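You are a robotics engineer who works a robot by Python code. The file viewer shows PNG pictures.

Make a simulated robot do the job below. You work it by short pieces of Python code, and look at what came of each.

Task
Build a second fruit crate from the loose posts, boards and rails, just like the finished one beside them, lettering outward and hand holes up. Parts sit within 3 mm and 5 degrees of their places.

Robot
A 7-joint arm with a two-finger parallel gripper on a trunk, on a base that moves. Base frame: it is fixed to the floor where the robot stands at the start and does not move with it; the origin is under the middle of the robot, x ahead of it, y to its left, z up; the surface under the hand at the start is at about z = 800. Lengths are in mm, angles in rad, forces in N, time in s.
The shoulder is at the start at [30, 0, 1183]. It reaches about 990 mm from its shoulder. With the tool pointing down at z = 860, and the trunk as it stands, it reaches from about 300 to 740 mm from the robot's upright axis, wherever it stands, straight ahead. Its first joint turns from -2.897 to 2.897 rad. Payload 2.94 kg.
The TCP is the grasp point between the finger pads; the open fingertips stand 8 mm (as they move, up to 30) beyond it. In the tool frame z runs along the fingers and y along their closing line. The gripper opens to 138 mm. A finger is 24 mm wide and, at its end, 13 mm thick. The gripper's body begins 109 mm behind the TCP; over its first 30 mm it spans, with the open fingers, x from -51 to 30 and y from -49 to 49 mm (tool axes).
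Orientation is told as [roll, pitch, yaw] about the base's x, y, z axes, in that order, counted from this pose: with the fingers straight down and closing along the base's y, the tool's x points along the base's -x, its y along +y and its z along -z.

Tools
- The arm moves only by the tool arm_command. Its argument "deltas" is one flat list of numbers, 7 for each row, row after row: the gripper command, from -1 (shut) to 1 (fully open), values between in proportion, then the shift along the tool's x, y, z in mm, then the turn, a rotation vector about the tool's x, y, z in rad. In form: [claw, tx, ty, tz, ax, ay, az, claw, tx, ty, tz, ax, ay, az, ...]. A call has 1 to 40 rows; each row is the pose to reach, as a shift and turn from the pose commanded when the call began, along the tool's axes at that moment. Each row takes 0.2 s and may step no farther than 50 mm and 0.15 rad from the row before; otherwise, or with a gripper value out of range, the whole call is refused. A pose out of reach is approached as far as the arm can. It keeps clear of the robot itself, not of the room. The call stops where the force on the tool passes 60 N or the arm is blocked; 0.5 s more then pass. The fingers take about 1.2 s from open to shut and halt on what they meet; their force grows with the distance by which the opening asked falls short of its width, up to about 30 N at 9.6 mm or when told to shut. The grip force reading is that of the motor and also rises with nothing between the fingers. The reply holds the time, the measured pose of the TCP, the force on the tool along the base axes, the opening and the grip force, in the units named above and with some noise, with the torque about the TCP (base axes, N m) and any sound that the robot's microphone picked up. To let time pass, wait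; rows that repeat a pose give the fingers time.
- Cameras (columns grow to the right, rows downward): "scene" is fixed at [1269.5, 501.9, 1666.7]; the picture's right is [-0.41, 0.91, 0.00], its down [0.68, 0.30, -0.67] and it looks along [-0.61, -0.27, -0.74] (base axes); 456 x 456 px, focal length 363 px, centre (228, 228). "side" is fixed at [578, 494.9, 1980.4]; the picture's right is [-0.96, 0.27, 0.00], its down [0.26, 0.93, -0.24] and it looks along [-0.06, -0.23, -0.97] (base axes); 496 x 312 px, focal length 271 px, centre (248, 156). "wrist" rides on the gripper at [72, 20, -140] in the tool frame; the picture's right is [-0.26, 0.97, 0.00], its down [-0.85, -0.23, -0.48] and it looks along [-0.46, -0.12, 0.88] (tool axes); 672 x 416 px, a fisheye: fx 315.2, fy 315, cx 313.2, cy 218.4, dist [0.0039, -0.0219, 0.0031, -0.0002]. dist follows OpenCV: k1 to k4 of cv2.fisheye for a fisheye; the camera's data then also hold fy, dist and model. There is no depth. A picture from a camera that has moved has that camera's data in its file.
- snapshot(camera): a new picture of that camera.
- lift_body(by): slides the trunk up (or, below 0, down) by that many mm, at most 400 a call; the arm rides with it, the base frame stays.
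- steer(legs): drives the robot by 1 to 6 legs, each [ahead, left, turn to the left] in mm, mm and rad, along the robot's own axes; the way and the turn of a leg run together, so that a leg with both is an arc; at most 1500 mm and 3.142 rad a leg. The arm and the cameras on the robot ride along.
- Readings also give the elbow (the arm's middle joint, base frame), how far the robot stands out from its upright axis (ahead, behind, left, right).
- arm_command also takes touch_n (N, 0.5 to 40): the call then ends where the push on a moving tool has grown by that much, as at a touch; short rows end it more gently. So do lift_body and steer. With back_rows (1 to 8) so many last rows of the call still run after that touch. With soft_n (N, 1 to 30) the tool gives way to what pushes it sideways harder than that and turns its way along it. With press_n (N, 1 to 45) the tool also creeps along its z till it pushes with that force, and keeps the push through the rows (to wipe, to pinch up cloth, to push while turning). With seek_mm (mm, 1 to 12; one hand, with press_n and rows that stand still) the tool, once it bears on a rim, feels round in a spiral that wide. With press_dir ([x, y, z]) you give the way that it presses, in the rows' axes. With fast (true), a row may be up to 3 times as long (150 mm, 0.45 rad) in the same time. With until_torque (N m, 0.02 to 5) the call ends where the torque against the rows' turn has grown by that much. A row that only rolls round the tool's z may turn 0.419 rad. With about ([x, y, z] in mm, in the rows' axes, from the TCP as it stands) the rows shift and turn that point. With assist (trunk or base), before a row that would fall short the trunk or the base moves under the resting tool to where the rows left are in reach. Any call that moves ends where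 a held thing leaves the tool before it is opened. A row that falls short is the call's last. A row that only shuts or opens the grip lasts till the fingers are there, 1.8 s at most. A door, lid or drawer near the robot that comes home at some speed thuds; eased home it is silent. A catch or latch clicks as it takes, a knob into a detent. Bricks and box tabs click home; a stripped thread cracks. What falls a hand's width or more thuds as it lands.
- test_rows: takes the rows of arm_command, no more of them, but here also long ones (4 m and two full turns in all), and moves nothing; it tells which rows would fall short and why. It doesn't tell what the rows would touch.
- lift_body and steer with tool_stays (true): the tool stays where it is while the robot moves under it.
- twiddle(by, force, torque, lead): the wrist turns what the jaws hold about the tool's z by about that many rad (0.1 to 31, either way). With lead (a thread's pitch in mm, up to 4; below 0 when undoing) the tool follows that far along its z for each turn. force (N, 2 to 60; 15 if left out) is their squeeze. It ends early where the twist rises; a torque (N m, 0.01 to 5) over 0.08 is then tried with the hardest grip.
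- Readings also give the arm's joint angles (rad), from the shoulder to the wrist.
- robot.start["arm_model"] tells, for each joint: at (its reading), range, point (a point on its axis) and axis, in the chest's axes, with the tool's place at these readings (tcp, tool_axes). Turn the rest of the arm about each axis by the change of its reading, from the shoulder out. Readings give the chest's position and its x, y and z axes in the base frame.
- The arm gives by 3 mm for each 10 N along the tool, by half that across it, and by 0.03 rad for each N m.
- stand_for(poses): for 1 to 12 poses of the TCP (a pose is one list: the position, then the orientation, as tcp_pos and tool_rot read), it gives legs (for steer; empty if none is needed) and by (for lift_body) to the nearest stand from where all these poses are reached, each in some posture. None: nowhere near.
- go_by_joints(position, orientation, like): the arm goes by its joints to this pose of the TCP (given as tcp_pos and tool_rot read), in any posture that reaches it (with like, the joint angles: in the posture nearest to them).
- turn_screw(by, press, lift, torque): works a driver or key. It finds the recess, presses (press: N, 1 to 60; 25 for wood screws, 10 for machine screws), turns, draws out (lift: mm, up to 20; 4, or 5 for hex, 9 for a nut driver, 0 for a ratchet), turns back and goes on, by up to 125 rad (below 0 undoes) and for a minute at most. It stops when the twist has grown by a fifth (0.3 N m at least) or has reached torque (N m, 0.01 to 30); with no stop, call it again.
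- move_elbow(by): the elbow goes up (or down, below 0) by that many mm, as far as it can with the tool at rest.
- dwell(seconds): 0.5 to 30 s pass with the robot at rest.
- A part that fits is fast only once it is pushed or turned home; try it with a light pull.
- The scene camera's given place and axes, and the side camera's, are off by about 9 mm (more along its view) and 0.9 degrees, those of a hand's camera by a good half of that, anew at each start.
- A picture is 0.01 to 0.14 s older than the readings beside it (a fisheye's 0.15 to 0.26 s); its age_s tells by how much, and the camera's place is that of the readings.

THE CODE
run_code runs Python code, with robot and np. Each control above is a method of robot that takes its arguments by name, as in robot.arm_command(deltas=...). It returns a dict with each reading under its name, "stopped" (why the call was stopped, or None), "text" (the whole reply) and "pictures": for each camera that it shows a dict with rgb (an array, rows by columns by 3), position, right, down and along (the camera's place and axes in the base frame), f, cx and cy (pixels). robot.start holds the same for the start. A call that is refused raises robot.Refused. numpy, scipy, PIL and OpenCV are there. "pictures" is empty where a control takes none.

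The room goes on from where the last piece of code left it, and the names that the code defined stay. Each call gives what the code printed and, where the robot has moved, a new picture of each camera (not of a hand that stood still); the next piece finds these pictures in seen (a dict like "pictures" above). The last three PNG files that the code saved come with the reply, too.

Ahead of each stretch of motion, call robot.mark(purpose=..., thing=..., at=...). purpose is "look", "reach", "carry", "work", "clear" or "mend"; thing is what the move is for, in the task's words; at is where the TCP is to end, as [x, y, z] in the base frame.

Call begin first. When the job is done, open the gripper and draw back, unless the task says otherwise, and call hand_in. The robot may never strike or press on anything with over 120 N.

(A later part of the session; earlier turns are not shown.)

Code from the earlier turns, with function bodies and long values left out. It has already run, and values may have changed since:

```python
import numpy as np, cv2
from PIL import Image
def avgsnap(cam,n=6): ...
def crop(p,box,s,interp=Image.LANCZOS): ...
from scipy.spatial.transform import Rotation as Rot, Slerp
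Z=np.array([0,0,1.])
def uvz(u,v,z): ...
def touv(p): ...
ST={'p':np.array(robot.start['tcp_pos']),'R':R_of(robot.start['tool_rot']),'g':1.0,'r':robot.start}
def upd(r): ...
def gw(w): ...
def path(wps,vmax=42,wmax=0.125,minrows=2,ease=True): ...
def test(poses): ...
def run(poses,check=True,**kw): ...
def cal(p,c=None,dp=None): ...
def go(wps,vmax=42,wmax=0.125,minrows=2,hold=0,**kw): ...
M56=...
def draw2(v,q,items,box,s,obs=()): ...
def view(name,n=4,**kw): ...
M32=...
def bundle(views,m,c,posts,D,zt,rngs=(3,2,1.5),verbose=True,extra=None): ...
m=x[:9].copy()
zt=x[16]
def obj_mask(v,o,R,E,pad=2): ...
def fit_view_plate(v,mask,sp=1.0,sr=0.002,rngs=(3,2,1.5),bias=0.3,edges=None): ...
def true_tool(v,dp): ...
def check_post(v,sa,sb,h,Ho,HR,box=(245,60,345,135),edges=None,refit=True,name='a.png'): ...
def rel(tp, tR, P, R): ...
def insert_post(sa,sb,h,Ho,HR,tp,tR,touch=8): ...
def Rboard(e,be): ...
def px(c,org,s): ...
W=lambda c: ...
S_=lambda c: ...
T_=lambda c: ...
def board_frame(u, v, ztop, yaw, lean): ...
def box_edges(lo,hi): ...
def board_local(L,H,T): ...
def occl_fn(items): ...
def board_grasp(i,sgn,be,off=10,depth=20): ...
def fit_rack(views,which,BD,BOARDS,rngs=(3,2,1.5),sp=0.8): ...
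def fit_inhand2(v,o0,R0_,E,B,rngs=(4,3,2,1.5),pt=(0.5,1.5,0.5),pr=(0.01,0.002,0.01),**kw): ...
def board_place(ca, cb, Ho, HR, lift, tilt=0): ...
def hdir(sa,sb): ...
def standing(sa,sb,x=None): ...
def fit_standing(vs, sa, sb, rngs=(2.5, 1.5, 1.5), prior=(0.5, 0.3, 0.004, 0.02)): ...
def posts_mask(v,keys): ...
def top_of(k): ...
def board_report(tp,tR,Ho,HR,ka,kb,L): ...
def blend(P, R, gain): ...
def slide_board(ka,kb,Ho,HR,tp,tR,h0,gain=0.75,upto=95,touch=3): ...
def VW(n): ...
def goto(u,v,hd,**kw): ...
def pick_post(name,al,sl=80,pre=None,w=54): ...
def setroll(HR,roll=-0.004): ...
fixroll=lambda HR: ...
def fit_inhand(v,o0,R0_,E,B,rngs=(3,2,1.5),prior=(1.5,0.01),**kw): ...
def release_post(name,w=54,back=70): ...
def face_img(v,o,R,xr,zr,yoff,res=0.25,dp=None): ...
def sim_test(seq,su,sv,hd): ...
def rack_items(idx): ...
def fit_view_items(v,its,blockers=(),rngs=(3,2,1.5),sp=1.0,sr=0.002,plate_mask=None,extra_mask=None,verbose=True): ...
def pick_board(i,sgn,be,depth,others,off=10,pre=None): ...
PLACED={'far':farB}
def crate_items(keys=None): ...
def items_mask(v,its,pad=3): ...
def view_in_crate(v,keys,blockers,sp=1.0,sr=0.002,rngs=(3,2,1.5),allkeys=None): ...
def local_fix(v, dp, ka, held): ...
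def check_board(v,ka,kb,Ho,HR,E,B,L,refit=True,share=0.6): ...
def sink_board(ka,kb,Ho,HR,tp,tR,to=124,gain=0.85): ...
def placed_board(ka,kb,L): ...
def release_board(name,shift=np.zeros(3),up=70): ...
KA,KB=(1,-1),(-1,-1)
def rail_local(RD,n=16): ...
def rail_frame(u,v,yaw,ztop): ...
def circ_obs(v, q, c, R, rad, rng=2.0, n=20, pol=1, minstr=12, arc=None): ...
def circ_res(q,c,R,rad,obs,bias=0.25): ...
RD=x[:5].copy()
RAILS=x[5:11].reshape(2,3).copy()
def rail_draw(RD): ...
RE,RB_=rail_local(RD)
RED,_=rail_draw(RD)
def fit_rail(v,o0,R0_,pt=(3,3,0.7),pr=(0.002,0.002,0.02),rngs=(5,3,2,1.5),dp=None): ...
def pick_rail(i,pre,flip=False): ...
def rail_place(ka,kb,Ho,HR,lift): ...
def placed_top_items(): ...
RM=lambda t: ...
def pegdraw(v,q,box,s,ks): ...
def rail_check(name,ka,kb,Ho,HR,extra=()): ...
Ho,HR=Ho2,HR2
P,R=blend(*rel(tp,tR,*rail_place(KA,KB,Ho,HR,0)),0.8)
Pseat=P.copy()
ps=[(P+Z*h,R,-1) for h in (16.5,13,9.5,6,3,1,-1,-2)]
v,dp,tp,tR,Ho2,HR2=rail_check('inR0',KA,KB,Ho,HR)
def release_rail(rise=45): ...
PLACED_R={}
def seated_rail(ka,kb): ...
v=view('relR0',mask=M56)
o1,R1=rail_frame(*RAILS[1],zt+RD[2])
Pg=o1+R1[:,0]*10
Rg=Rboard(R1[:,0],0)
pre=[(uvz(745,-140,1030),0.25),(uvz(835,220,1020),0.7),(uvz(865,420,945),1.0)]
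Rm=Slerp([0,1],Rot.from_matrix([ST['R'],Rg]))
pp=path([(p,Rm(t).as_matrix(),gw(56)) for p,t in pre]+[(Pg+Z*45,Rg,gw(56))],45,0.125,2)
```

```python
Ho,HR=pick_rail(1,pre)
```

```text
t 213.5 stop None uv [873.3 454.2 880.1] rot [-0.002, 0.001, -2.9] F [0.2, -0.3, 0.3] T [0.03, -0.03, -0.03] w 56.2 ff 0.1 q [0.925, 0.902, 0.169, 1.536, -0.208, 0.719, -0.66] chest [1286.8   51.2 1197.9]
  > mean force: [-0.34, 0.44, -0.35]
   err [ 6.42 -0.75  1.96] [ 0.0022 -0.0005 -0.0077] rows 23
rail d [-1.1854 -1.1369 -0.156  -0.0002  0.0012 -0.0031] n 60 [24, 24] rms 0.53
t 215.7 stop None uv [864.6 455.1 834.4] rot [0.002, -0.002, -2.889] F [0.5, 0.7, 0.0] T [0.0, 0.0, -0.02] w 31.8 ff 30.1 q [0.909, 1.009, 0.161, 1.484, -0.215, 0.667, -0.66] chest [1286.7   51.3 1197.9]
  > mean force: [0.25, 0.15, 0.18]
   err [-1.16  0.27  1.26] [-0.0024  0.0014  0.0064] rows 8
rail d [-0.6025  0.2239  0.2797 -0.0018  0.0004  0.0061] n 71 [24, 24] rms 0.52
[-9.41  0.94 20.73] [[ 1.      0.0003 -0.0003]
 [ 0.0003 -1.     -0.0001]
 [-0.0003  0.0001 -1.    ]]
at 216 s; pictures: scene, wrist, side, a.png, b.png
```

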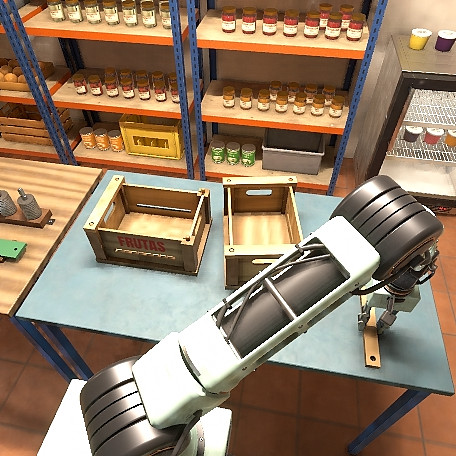

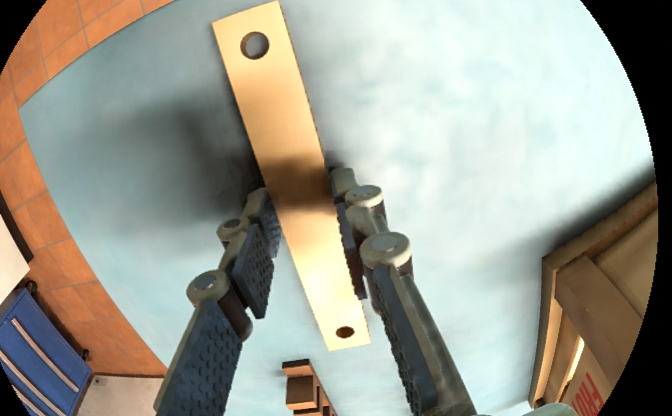

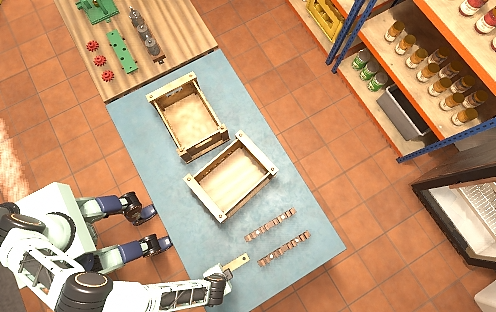

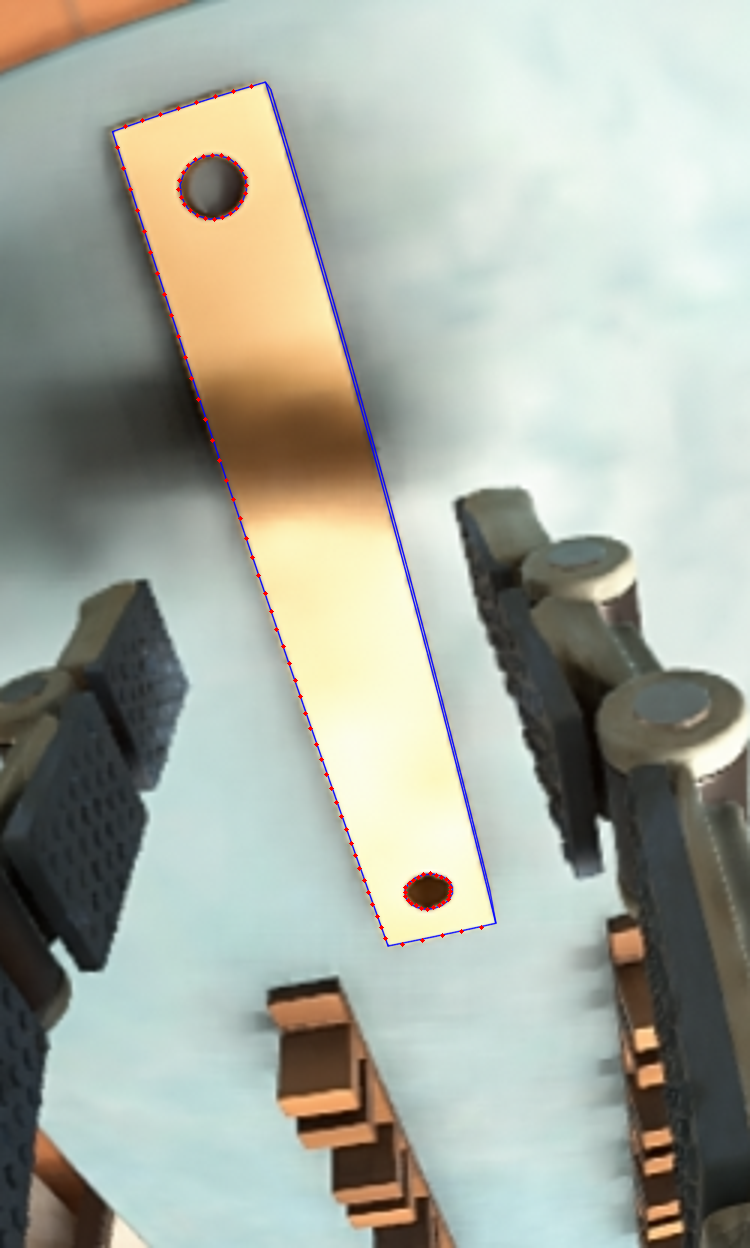

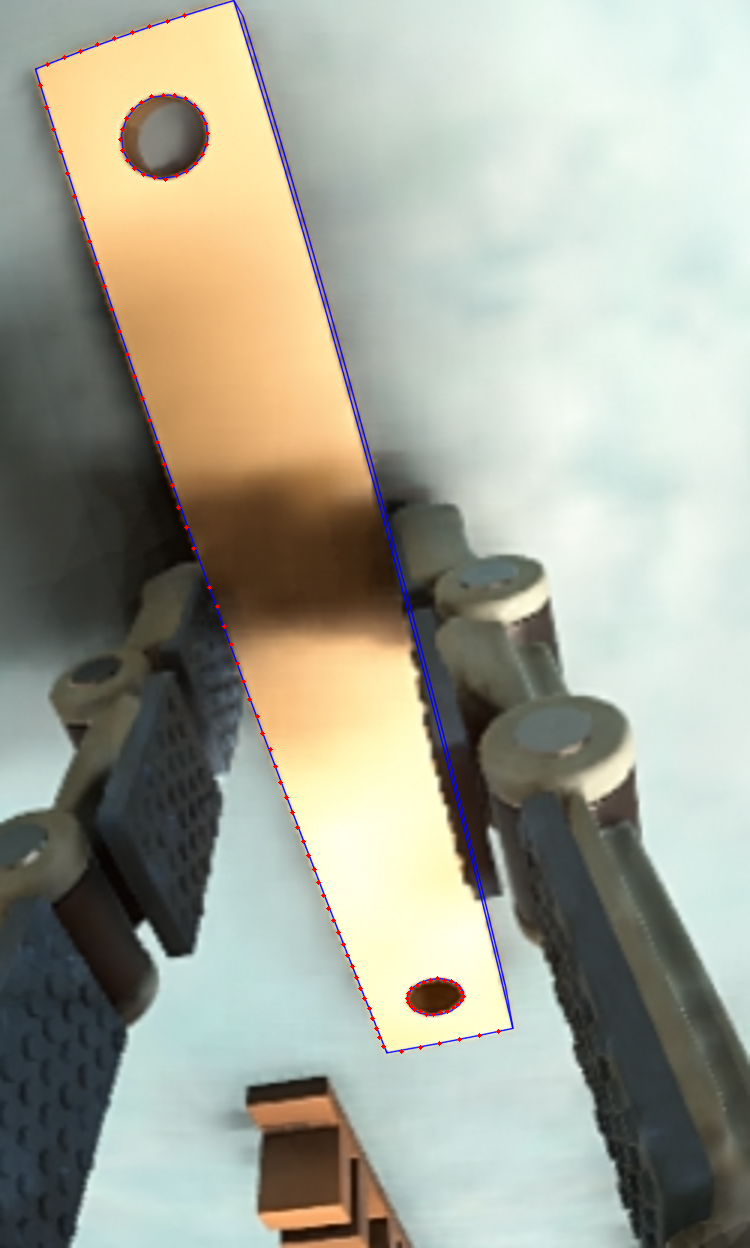

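```python
KA,KB=(1,1),(-1,1)
Pp,Rp=rail_place(KA,KB,Ho,HR,25); print(touv(Pp))
Rm=Slerp([0,1],Rot.from_matrix([ST['R'],Rp])); P0=ST['p'].copy()
wps=[(P0+Z*55,Rm(0).as_matrix(),-1),(uvz(852,385,995),Rm(0.3).as_matrix(),-1),(uvz(790,220,1028),Rm(0.6).as_matrix(),-1),(uvz(712,35,1024),Rm(0.9).as_matrix(),-1),(Pp,Rp,-1)]
ps=path(wps,45,0.125,2)
from matplotlib.path import Path as MP
```

```text
[686.54460721 -35.60950979 996.6668227 ]
Traceback (most recent call last):
  File "code89", line 6, in <module>
    from matplotlib.path import Path as MP
ModuleNotFoundError: No module named 'matplotlib'
at 216 s; pictures: none, as the robot has not moved
```

```python
poly=np.array([(517,12),(818,72),(775,280),(485,225)],np.float32)
for P,R,g in ps:
    o=P+R@Ho; Rw=R@HR
    pts=[touv(o+Rw[:,0]*a+Rw[:,1]*b) for a in np.linspace(-111,111,9) for b in (-30,30)]
    d=max(cv2.pointPolygonTest(poly,(float(p[0]),float(p[1])),True) for p in pts)
    print(touv(P).round(0),'side gap',round(-d),'under',round(o[2]-RD[2]-955))
print(test(ps))
```

```text
[865. 455. 852.] side gap 143 under -138
[865. 455. 885.] side gap 143 under -104
[863. 445. 927.] side gap 134 under -63
[859. 419. 967.] side gap 108 under -23
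[853. 388. 993.] side gap 78 under 4
[ 843.  356. 1006.] side gap 45 under 16
[ 829.  318. 1016.] side gap 8 under 27
[ 813.  276. 1024.] side gap -30 under 34
[ 796.  234. 1028.] side gap -63 under 38
[ 780.  195. 1028.] side gap -99 under 38
[ 763.  156. 1028.] side gap -84 under 38
[ 746.  117. 1027.] side gap -106 under 37
[ 729.   78. 1026.] side gap -73 under 36
[ 714.   39. 1024.] side gap -39 under 35
[ 700.    1. 1015.] side gap -4 under 25
[ 690.  -25. 1002.] side gap 19 under 13
[687. -36. 997.] side gap 30 under 7
every row is in reach
at 216 s; pictures: scene, wrist, side
```

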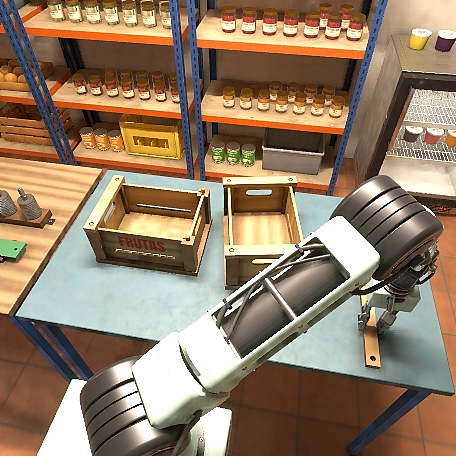

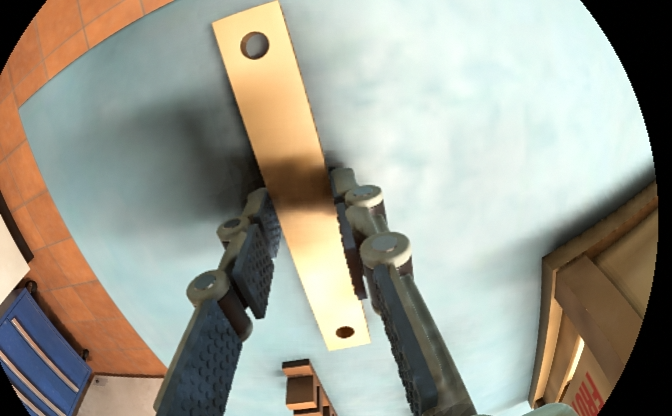

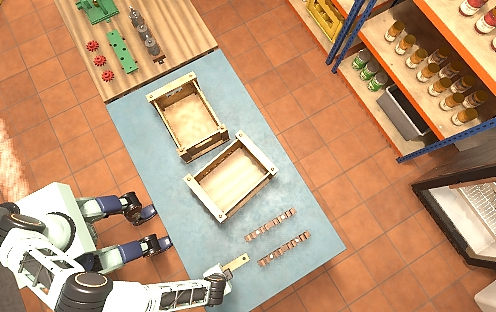

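```python
robot.mark(purpose='carry',thing='rail onto the left posts',at=[float(t) for t in Pp-Z*25])
r=run(ps+[ps[-1]]*2)
v,dp,tp,tR,Ho2,HR2=rail_check('hovR1',KA,KB,Ho,HR,extra=[PLACED_R[0]])
```

```text
t 219.6 stop None uv [684.7 -35.5 993.3] rot [0.003, 0.0, -2.881] F [-0.1, -0.6, -1.5] T [-0.01, -0.03, 0.01] w 31.8 ff 29.3 q [0.024, 0.771, 0.267, 1.415, -0.22, 0.984, 0.279] chest [1286.8   51.4 1197.8]
  > mean force: [-0.25, -0.95, -0.36]
   err [-1.89  0.12 -3.37] [-0.0029 -0.0011  0.0003] rows 19
rail d [-0.0291  0.0752  0.2096  0.0001 -0.0022 -0.0012] n 63 [24, 24] rms 0.75
[-9.44  0.87 20.52]
view dp [-0.75 -0.65 -0.41] [ 0.0039  0.     -0.002 ] sd [0.2007 0.3316 0.2023 0.001  0.0008 0.0004] n [4, 13, 36, 0, 141, 0, 103, 25] 0 rms 0.84
(1, 1) hole - post top [-2.92 -0.1  35.68]
(-1, 1) hole - post top [-2.04  0.47 35.03]
at 220 s; pictures: scene, wrist, side, a.png, b.png
```

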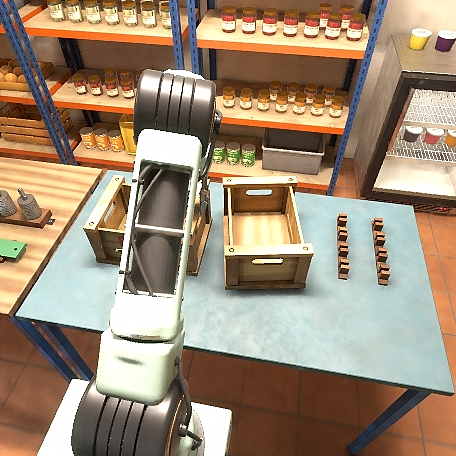

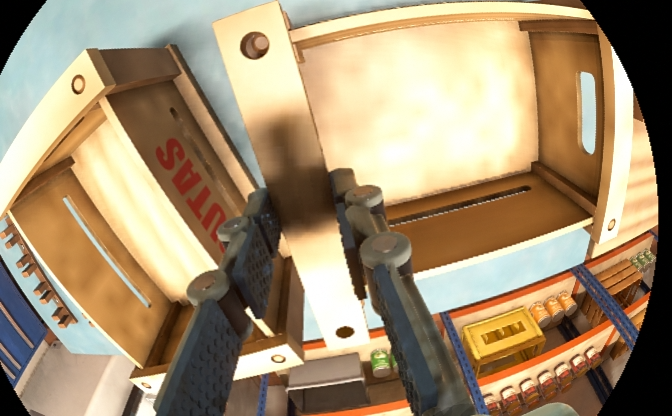

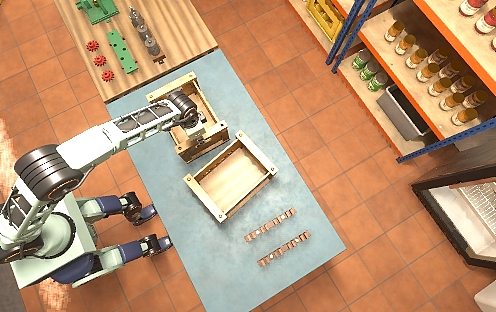

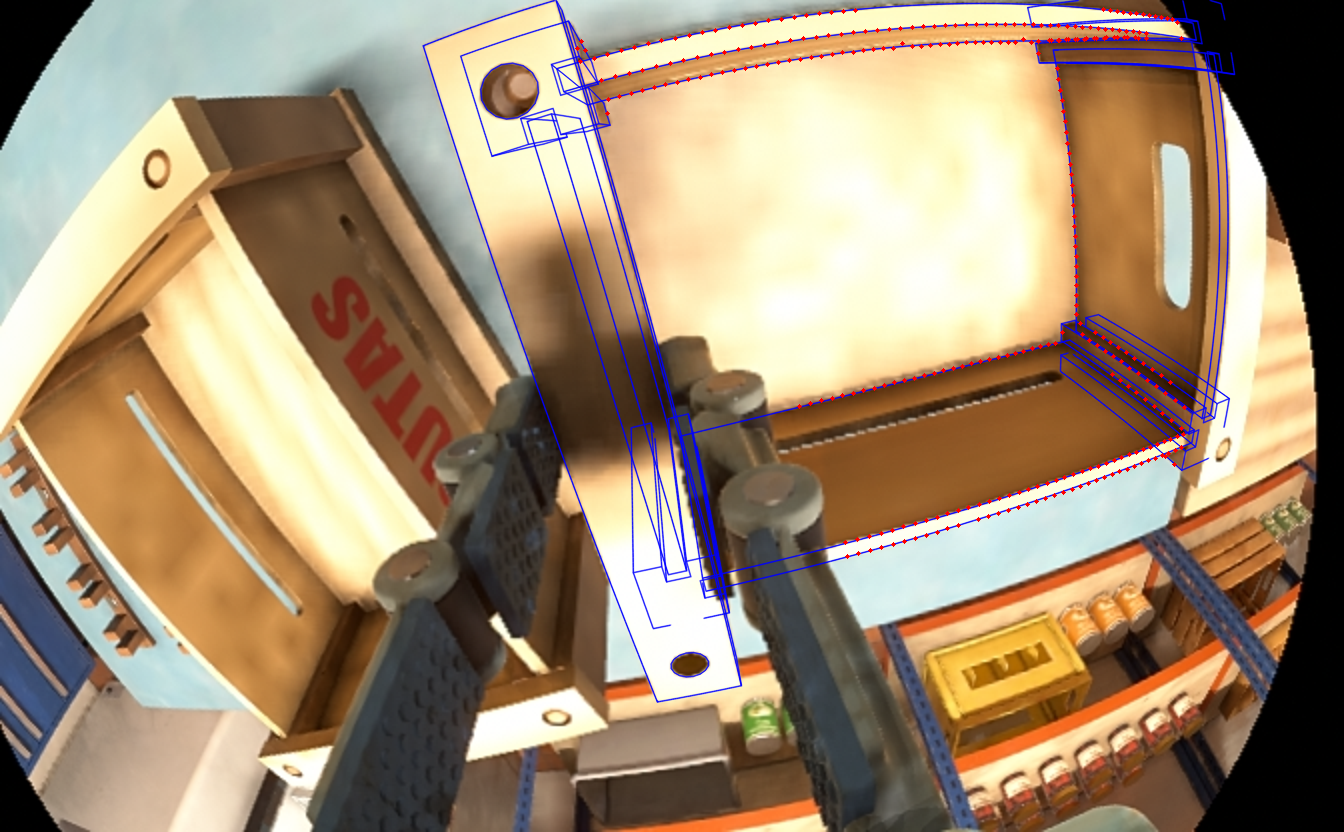

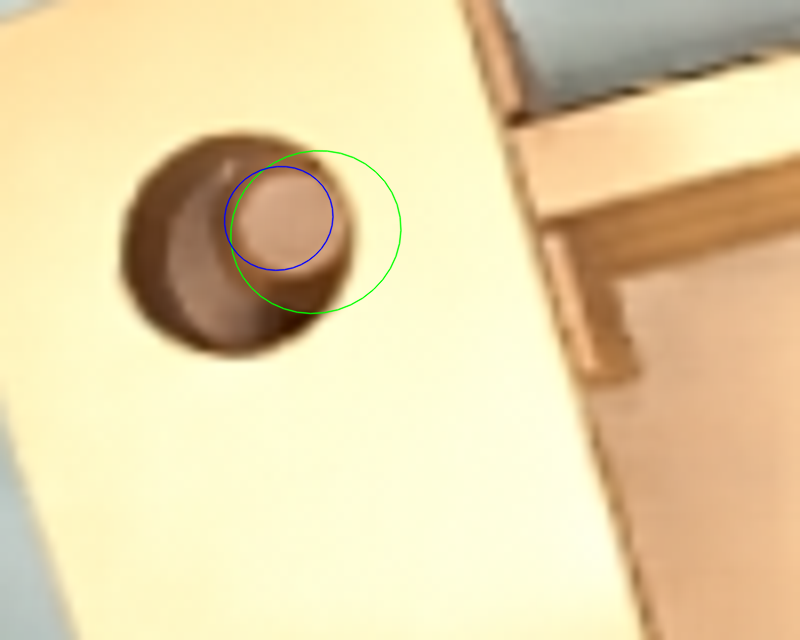

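```python
Ho,HR=Ho2,HR2
Pt,Rt=rail_place(KA,KB,Ho,HR,19); Pt=Pt+uvz(0,-0.6,0)
P,R=blend(*rel(tp,tR,Pt,Rt),0.85)
print(touv(P-ST['p']).round(2))
go([(P,R,-1)],vmax=10,minrows=2,hold=2)
v,dp,tp,tR,Ho2,HR2=rail_check('hovR1b',KA,KB,Ho,HR,extra=[PLACED_R[0]])
```

```text
[ 2.17 -0.63 -2.47]
t 220.7 stop None uv [685.9 -36.9 990.9] rot [0.003, 0.0, -2.881] F [1.0, -0.7, -0.9] T [0.0, 0.0, -0.01] w 31.8 ff 29.5 q [0.021, 0.77, 0.267, 1.428, -0.222, 0.974, 0.284] chest [1286.7   51.3 1197.8]
  > mean force: [-0.2, -0.21, -0.69]
   err [-0.88 -0.82  0.07] [ 0.0015 -0.0027 -0.0025] rows 5
rail d [-0.0139  0.0272  0.0279  0.0002 -0.0004 -0.0002] n 55 [24, 24] rms 0.81
[-9.46  0.84 20.5 ]
view dp [ 0.74  0.7  -0.72] [-0.0005  0.0006 -0.0005] sd [0.2019 0.3664 0.2154 0.0011 0.0008 0.0004] n [2, 14, 34, 0, 166, 0, 96, 25] 0 rms 0.86
(1, 1) hole - post top [-0.44 -0.76 32.93]
(-1, 1) hole - post top [ 0.44 -0.44 32.51]
at 221 s; pictures: scene, wrist, side, a.png, b.png
```

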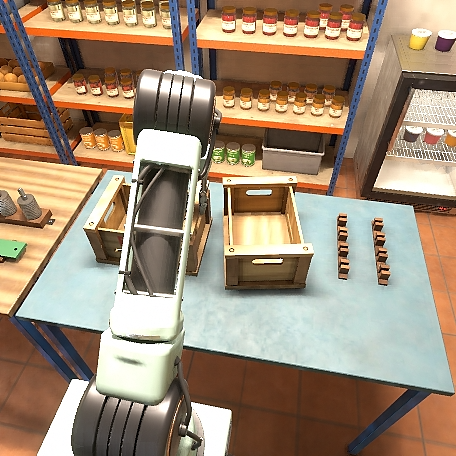

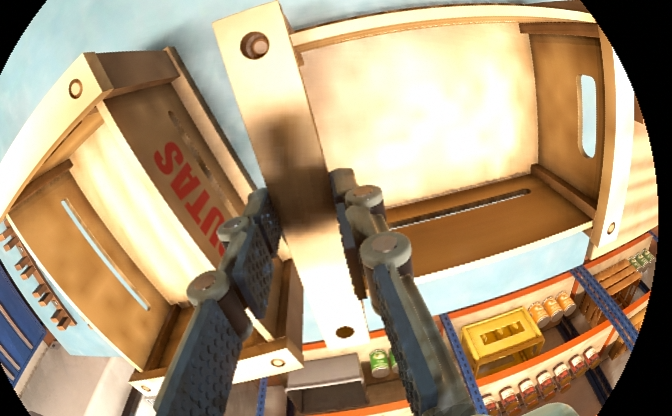

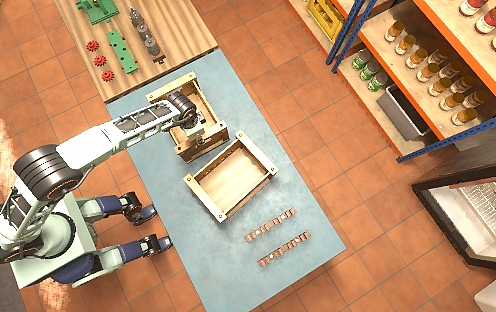

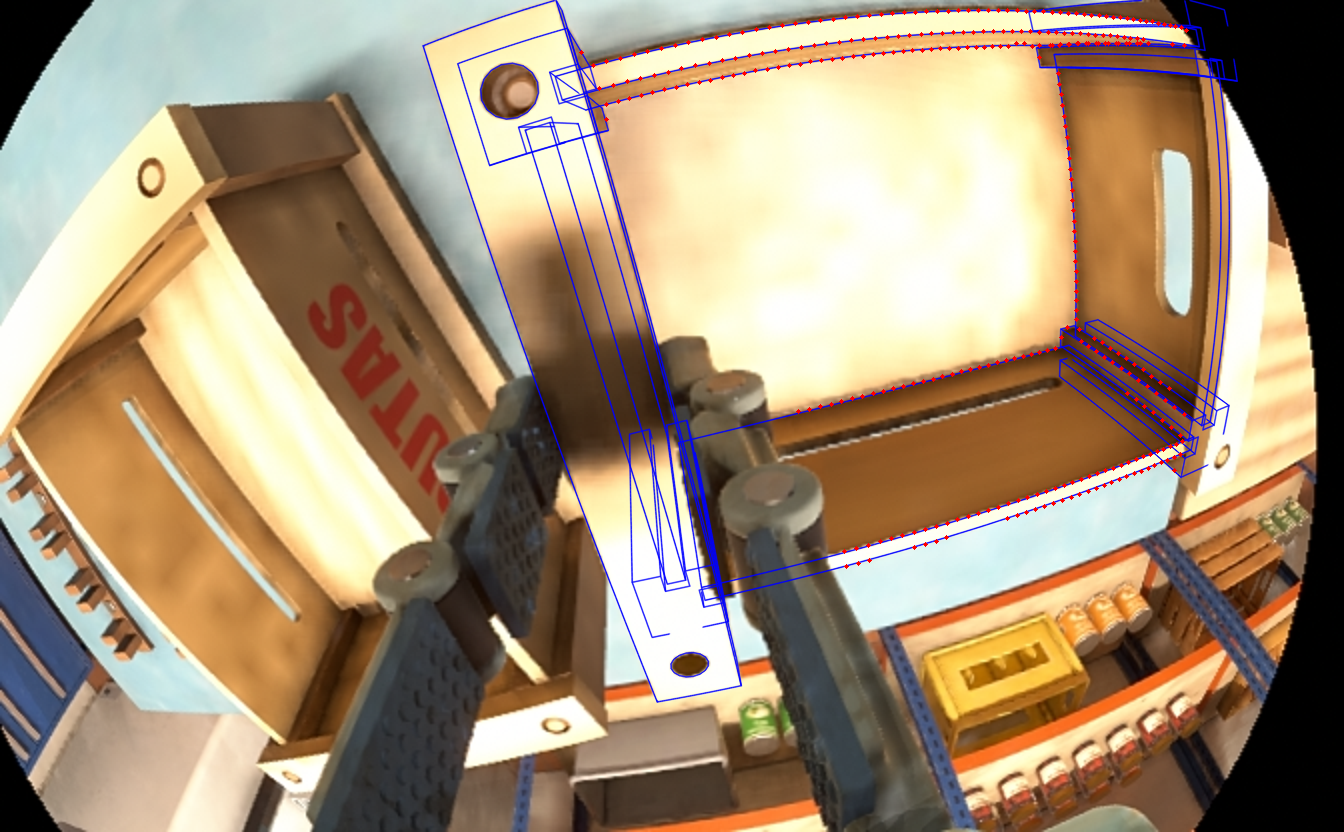

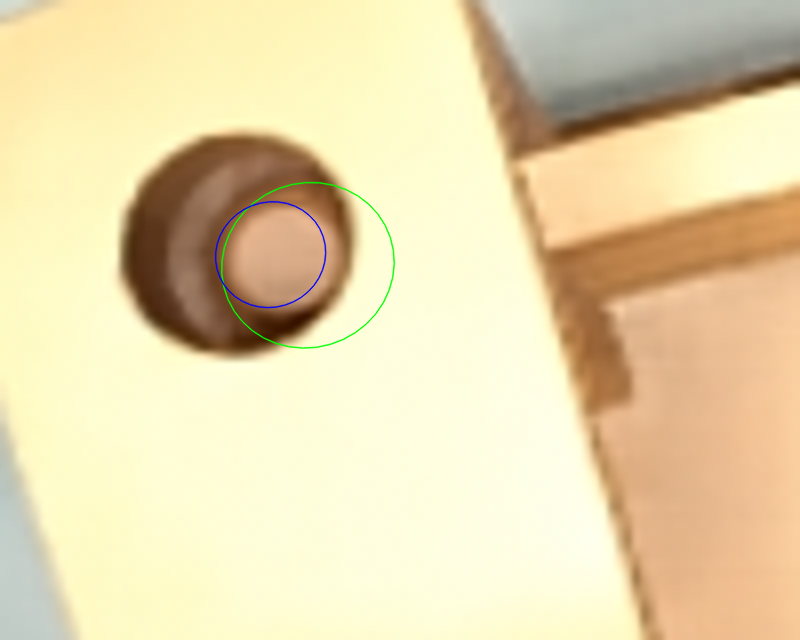

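```python
Ho,HR=Ho2,HR2
Pt,Rt=rail_place(KA,KB,Ho,HR,0); Pt=Pt+uvz(0,-0.7,0)
P,R=blend(*rel(tp,tR,Pt,Rt),0.8)
print(touv(P-ST['p']).round(2)); Pseat=P.copy()
ps=[(P+Z*h,R,-1) for h in (16,12.5,9,6,3,1,-1,-2)]
r=run(ps,touch_n=4)
print('above seat',(ST['p']-Pseat)[2].round(2))
v,dp,tp,tR,Ho2,HR2=rail_check('inR1',KA,KB,Ho,HR,extra=[PLACED_R[0]])
```

```text
[  0.05  -0.11 -18.82]
t 222.6 stop None uv [685.3 -37.4 971.8] rot [-0.006, 0.0, -2.882] F [0.4, -0.4, 1.2] T [-0.07, 0.13, 0.04] w 31.8 ff 29.5 q [0.01, 0.798, 0.253, 1.436, -0.234, 0.935, 0.295] chest [1286.9   51.3 1197.8]
   err [-0.68 -0.35  1.72] [ 0.0068 -0.0001 -0.0024] rows 8
above seat -0.28
rail d [ 0.0218  0.0232 -0.0554  0.0002 -0.     -0.0001] n 57 [24, 24] rms 0.79
[-9.43  0.82 20.55]
view dp [ 1.47  0.94 -1.08] [-0.001   0.0024  0.0003] sd [0.1796 0.3198 0.1799 0.0009 0.0008 0.0004] n [2, 14, 36, 0, 144, 0, 108, 26] 0 rms 0.85
(1, 1) hole - post top [-0.61 -0.88 13.38]
(-1, 1) hole - post top [ 0.27 -0.49 13.29]
at 223 s; pictures: scene, wrist, side, a.png, b.png
```

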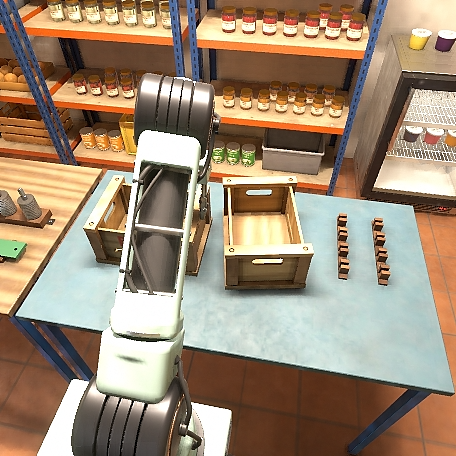

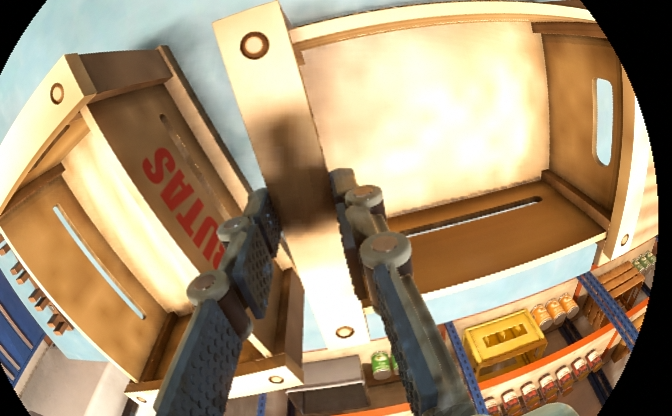

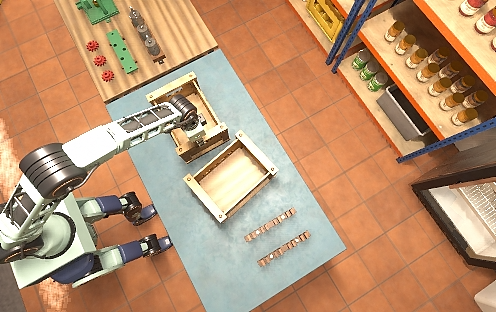

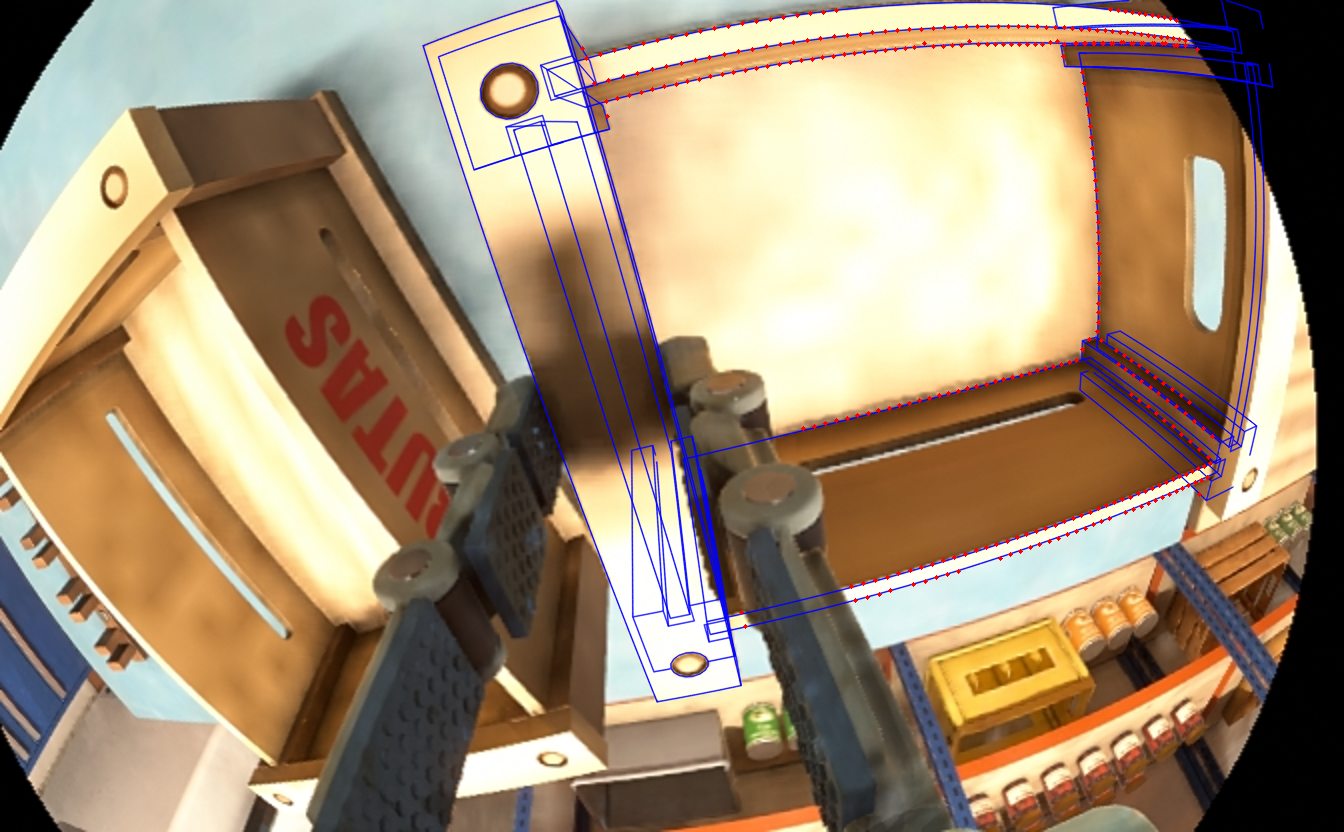

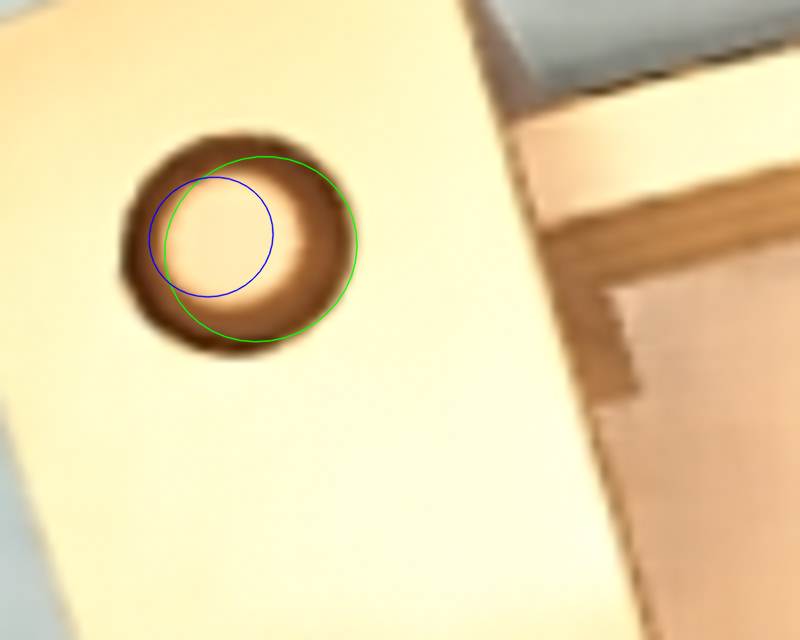

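```python
PLACED_R[1]=seated_rail(KA,KB)
P0,R0=ST['p'].copy(),ST['R'].copy()
Pend=uvz(880,-60,1090)
robot.mark(purpose='clear',thing='rail and finished work',at=[float(t) for t in Pend])
pp=[(P0,R0,gw(56)),(P0+Z*12,R0,gw(56)),(P0+Z*45,R0,gw(56))]
P1=P0+Z*45
for a,b,g in [(0.08,0.42,70),(0.25,0.70,90),(0.46,0.87,110),(0.67,0.96,130),(0.86,1,138),(1,1,138)]:
    d=Pend-P1; pp.append((P1+np.array([d[0]*a,d[1]*a,d[2]*b]),R0,min(1,gw(g))))
print([np.linalg.norm(pp[i+1][0]-pp[i][0]).round(0) for i in range(len(pp)-1)])
run(pp)
vf=view('final')
crop(vf,(0,0,672,416),2,Image.BICUBIC).save('a.png')
ps_=avgsnap('scene',6); crop(ps_,(60,150,340,310),5).save('b.png')
pt_=avgsnap('side',6); crop(pt_,(130,55,310,235),6).save('c.png')
```

```text
[np.float64(12.0), np.float64(33.0), np.float64(35.0), np.float64(39.0), np.float64(43.0), np.float64(42.0), np.float64(37.0), np.float64(27.0)]
t 225.6 stop None uv [ 881.5  -59.1 1088.6] rot [-0.006, -0.002, -2.88] F [1.0, -0.3, 0.2] T [0.02, -0.01, -0.01] w 138.1 ff 0.0 q [0.047, 0.173, 0.37, 2.059, -0.087, 0.92, 0.356] chest [1286.6   51.8 1195.4]
   err [ 1.48  0.89 -1.4 ] [-0.004   0.0083 -2.88  ] rows 9
at 226 s; pictures: scene, wrist, side, a.png, b.png, c.png
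```

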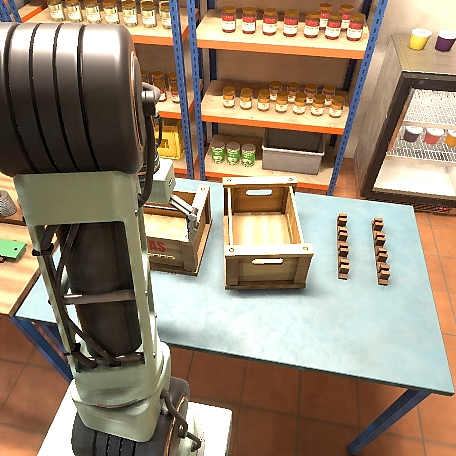

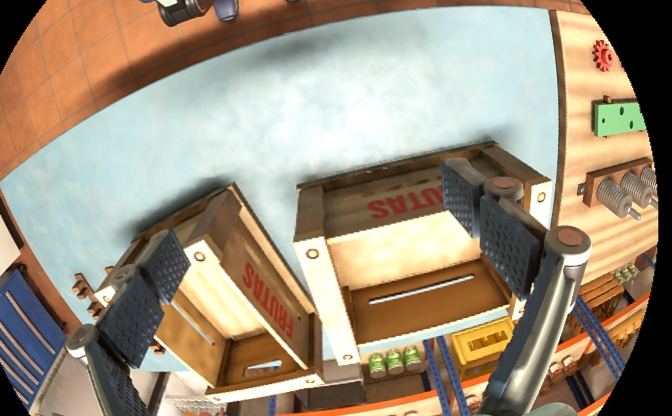

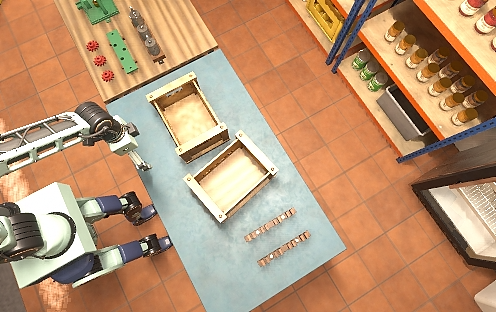

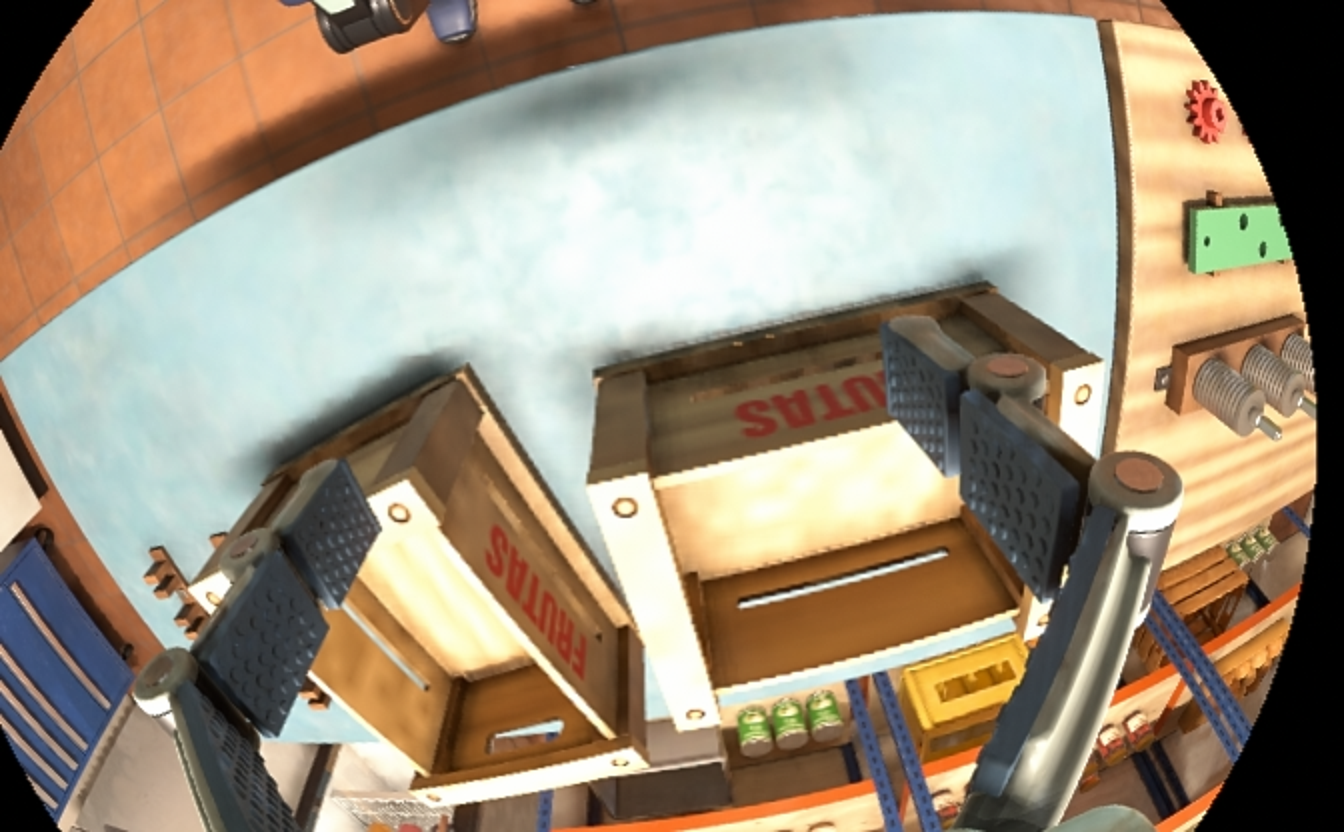

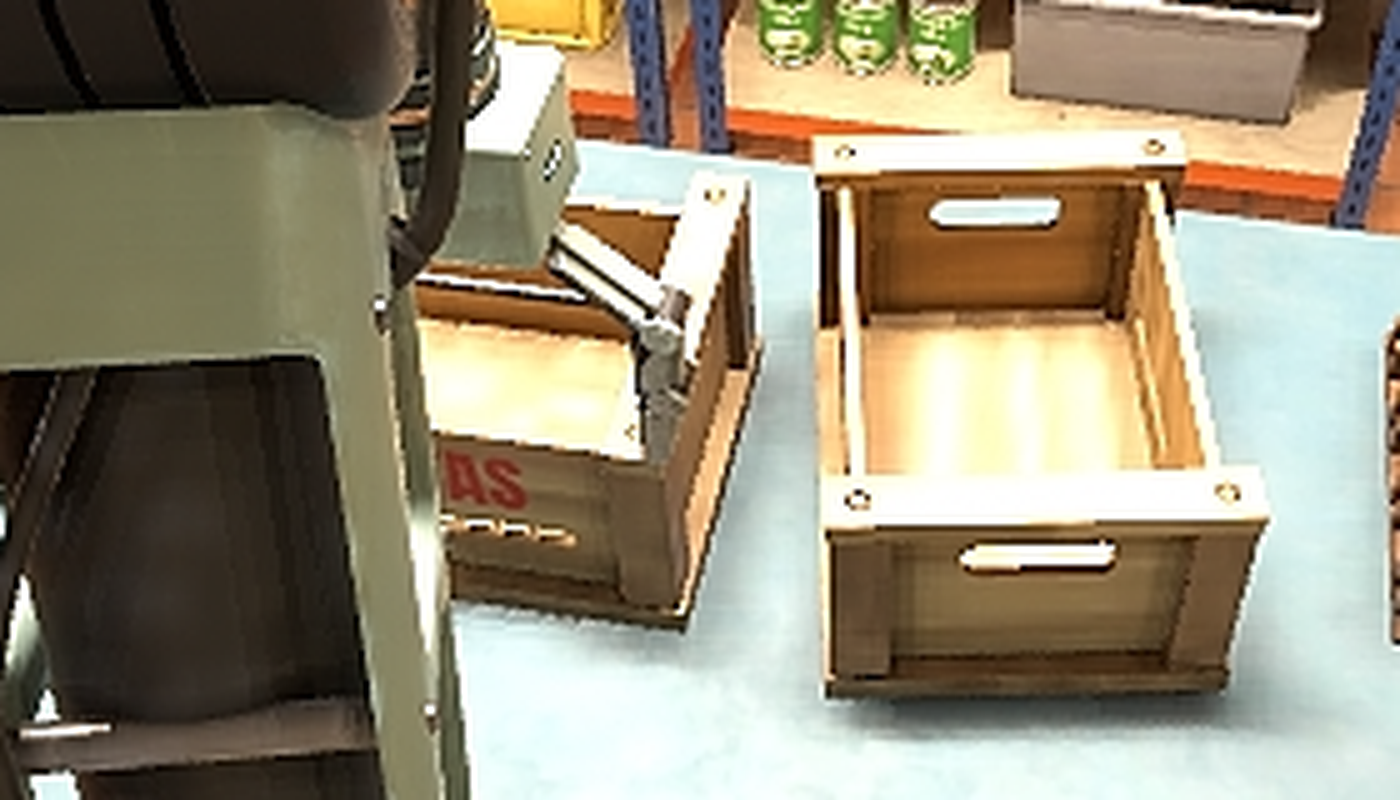

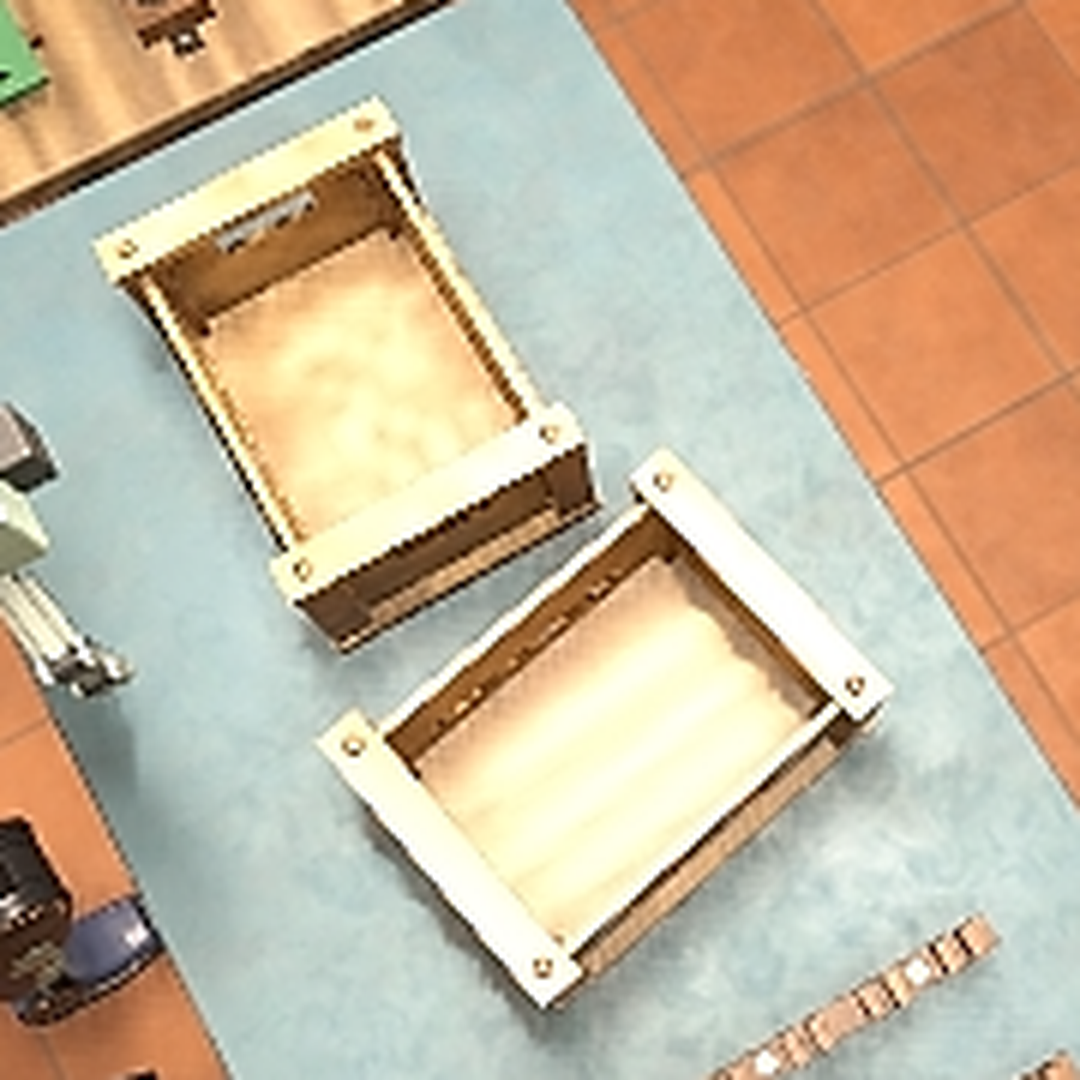

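```python
R0=np.diag([-1.,1,-1]); upd(ST['r']); print(touv(ST['R'][:,0]).round(3),touv(ST['R'][:,2]).round(3))
vf=view('final2',n=6)
mk=np.zeros((416,672),np.uint8)
cv2.fillPoly(mk,[np.array([(436,152),(470,152),(525,178),(528,212),(600,228),(600,270),(540,416),(470,416),(515,305),(475,250),(438,205)],np.int32),np.array([(175,225),(195,265),(165,320),(140,370),(160,416),(90,416),(62,335),(105,270)],np.int32)],1)
vf['mask']=mk>0
its=crate_items()+list(PLACED.values())+list(PLACED_R.values())
pm=items_mask(vf,its)|vf['mask']
dp,obs=fit_view_items(vf,its,[],rngs=(3,2,1.5),sp=2,sr=0.004,plate_mask=pm)
q=cal(vf,None,dp)
for i in (0,1):
    o,R,ob=fit_rail(vf,*PLACED_R[i][:2],pt=(3,3,3),pr=(0.02,0.02,0.02),rngs=(2,1.5),dp=dp)
draw2(vf,q,crate_items()+list(PLACED.values())+[(o,R,RED,RB_) for o,R,_,_ in PLACED_R.values()],(280,130,570,380),4).save('a.png')
crop(vf,(280,130,570,380),4,Image.BICUBIC).save('b.png')
s0=robot.start['pictures']['side']['rgb']; s1=avgsnap('side',4)['rgb']
Image.fromarray(np.vstack([s0,s1]).astype(np.uint8)).resize((992,1248),Image.LANCZOS).save('c.png')
```

```text
[ 1.     0.017 -0.002] [-0.002  0.006 -1.   ]
view dp [ 2.12 -0.76 -1.57] [ 0.0007  0.011  -0.0001] sd [0.3741 0.6282 0.405  0.0014 0.001  0.001 ] n [10, 17, 8, 1, 50, 7, 61, 0, 12, 32] 5 rms 0.81
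rail d [ 0.6156  0.5555  0.5142 -0.0089  0.0035  0.0045] n 7 [23, 0] rms 0.54
rail d [ 2.0329 -0.4144  1.6303 -0.0011 -0.0051 -0.0018] n 24 [24, 21] rms 0.62
at 226 s; pictures: a.png, b.png, c.png
```

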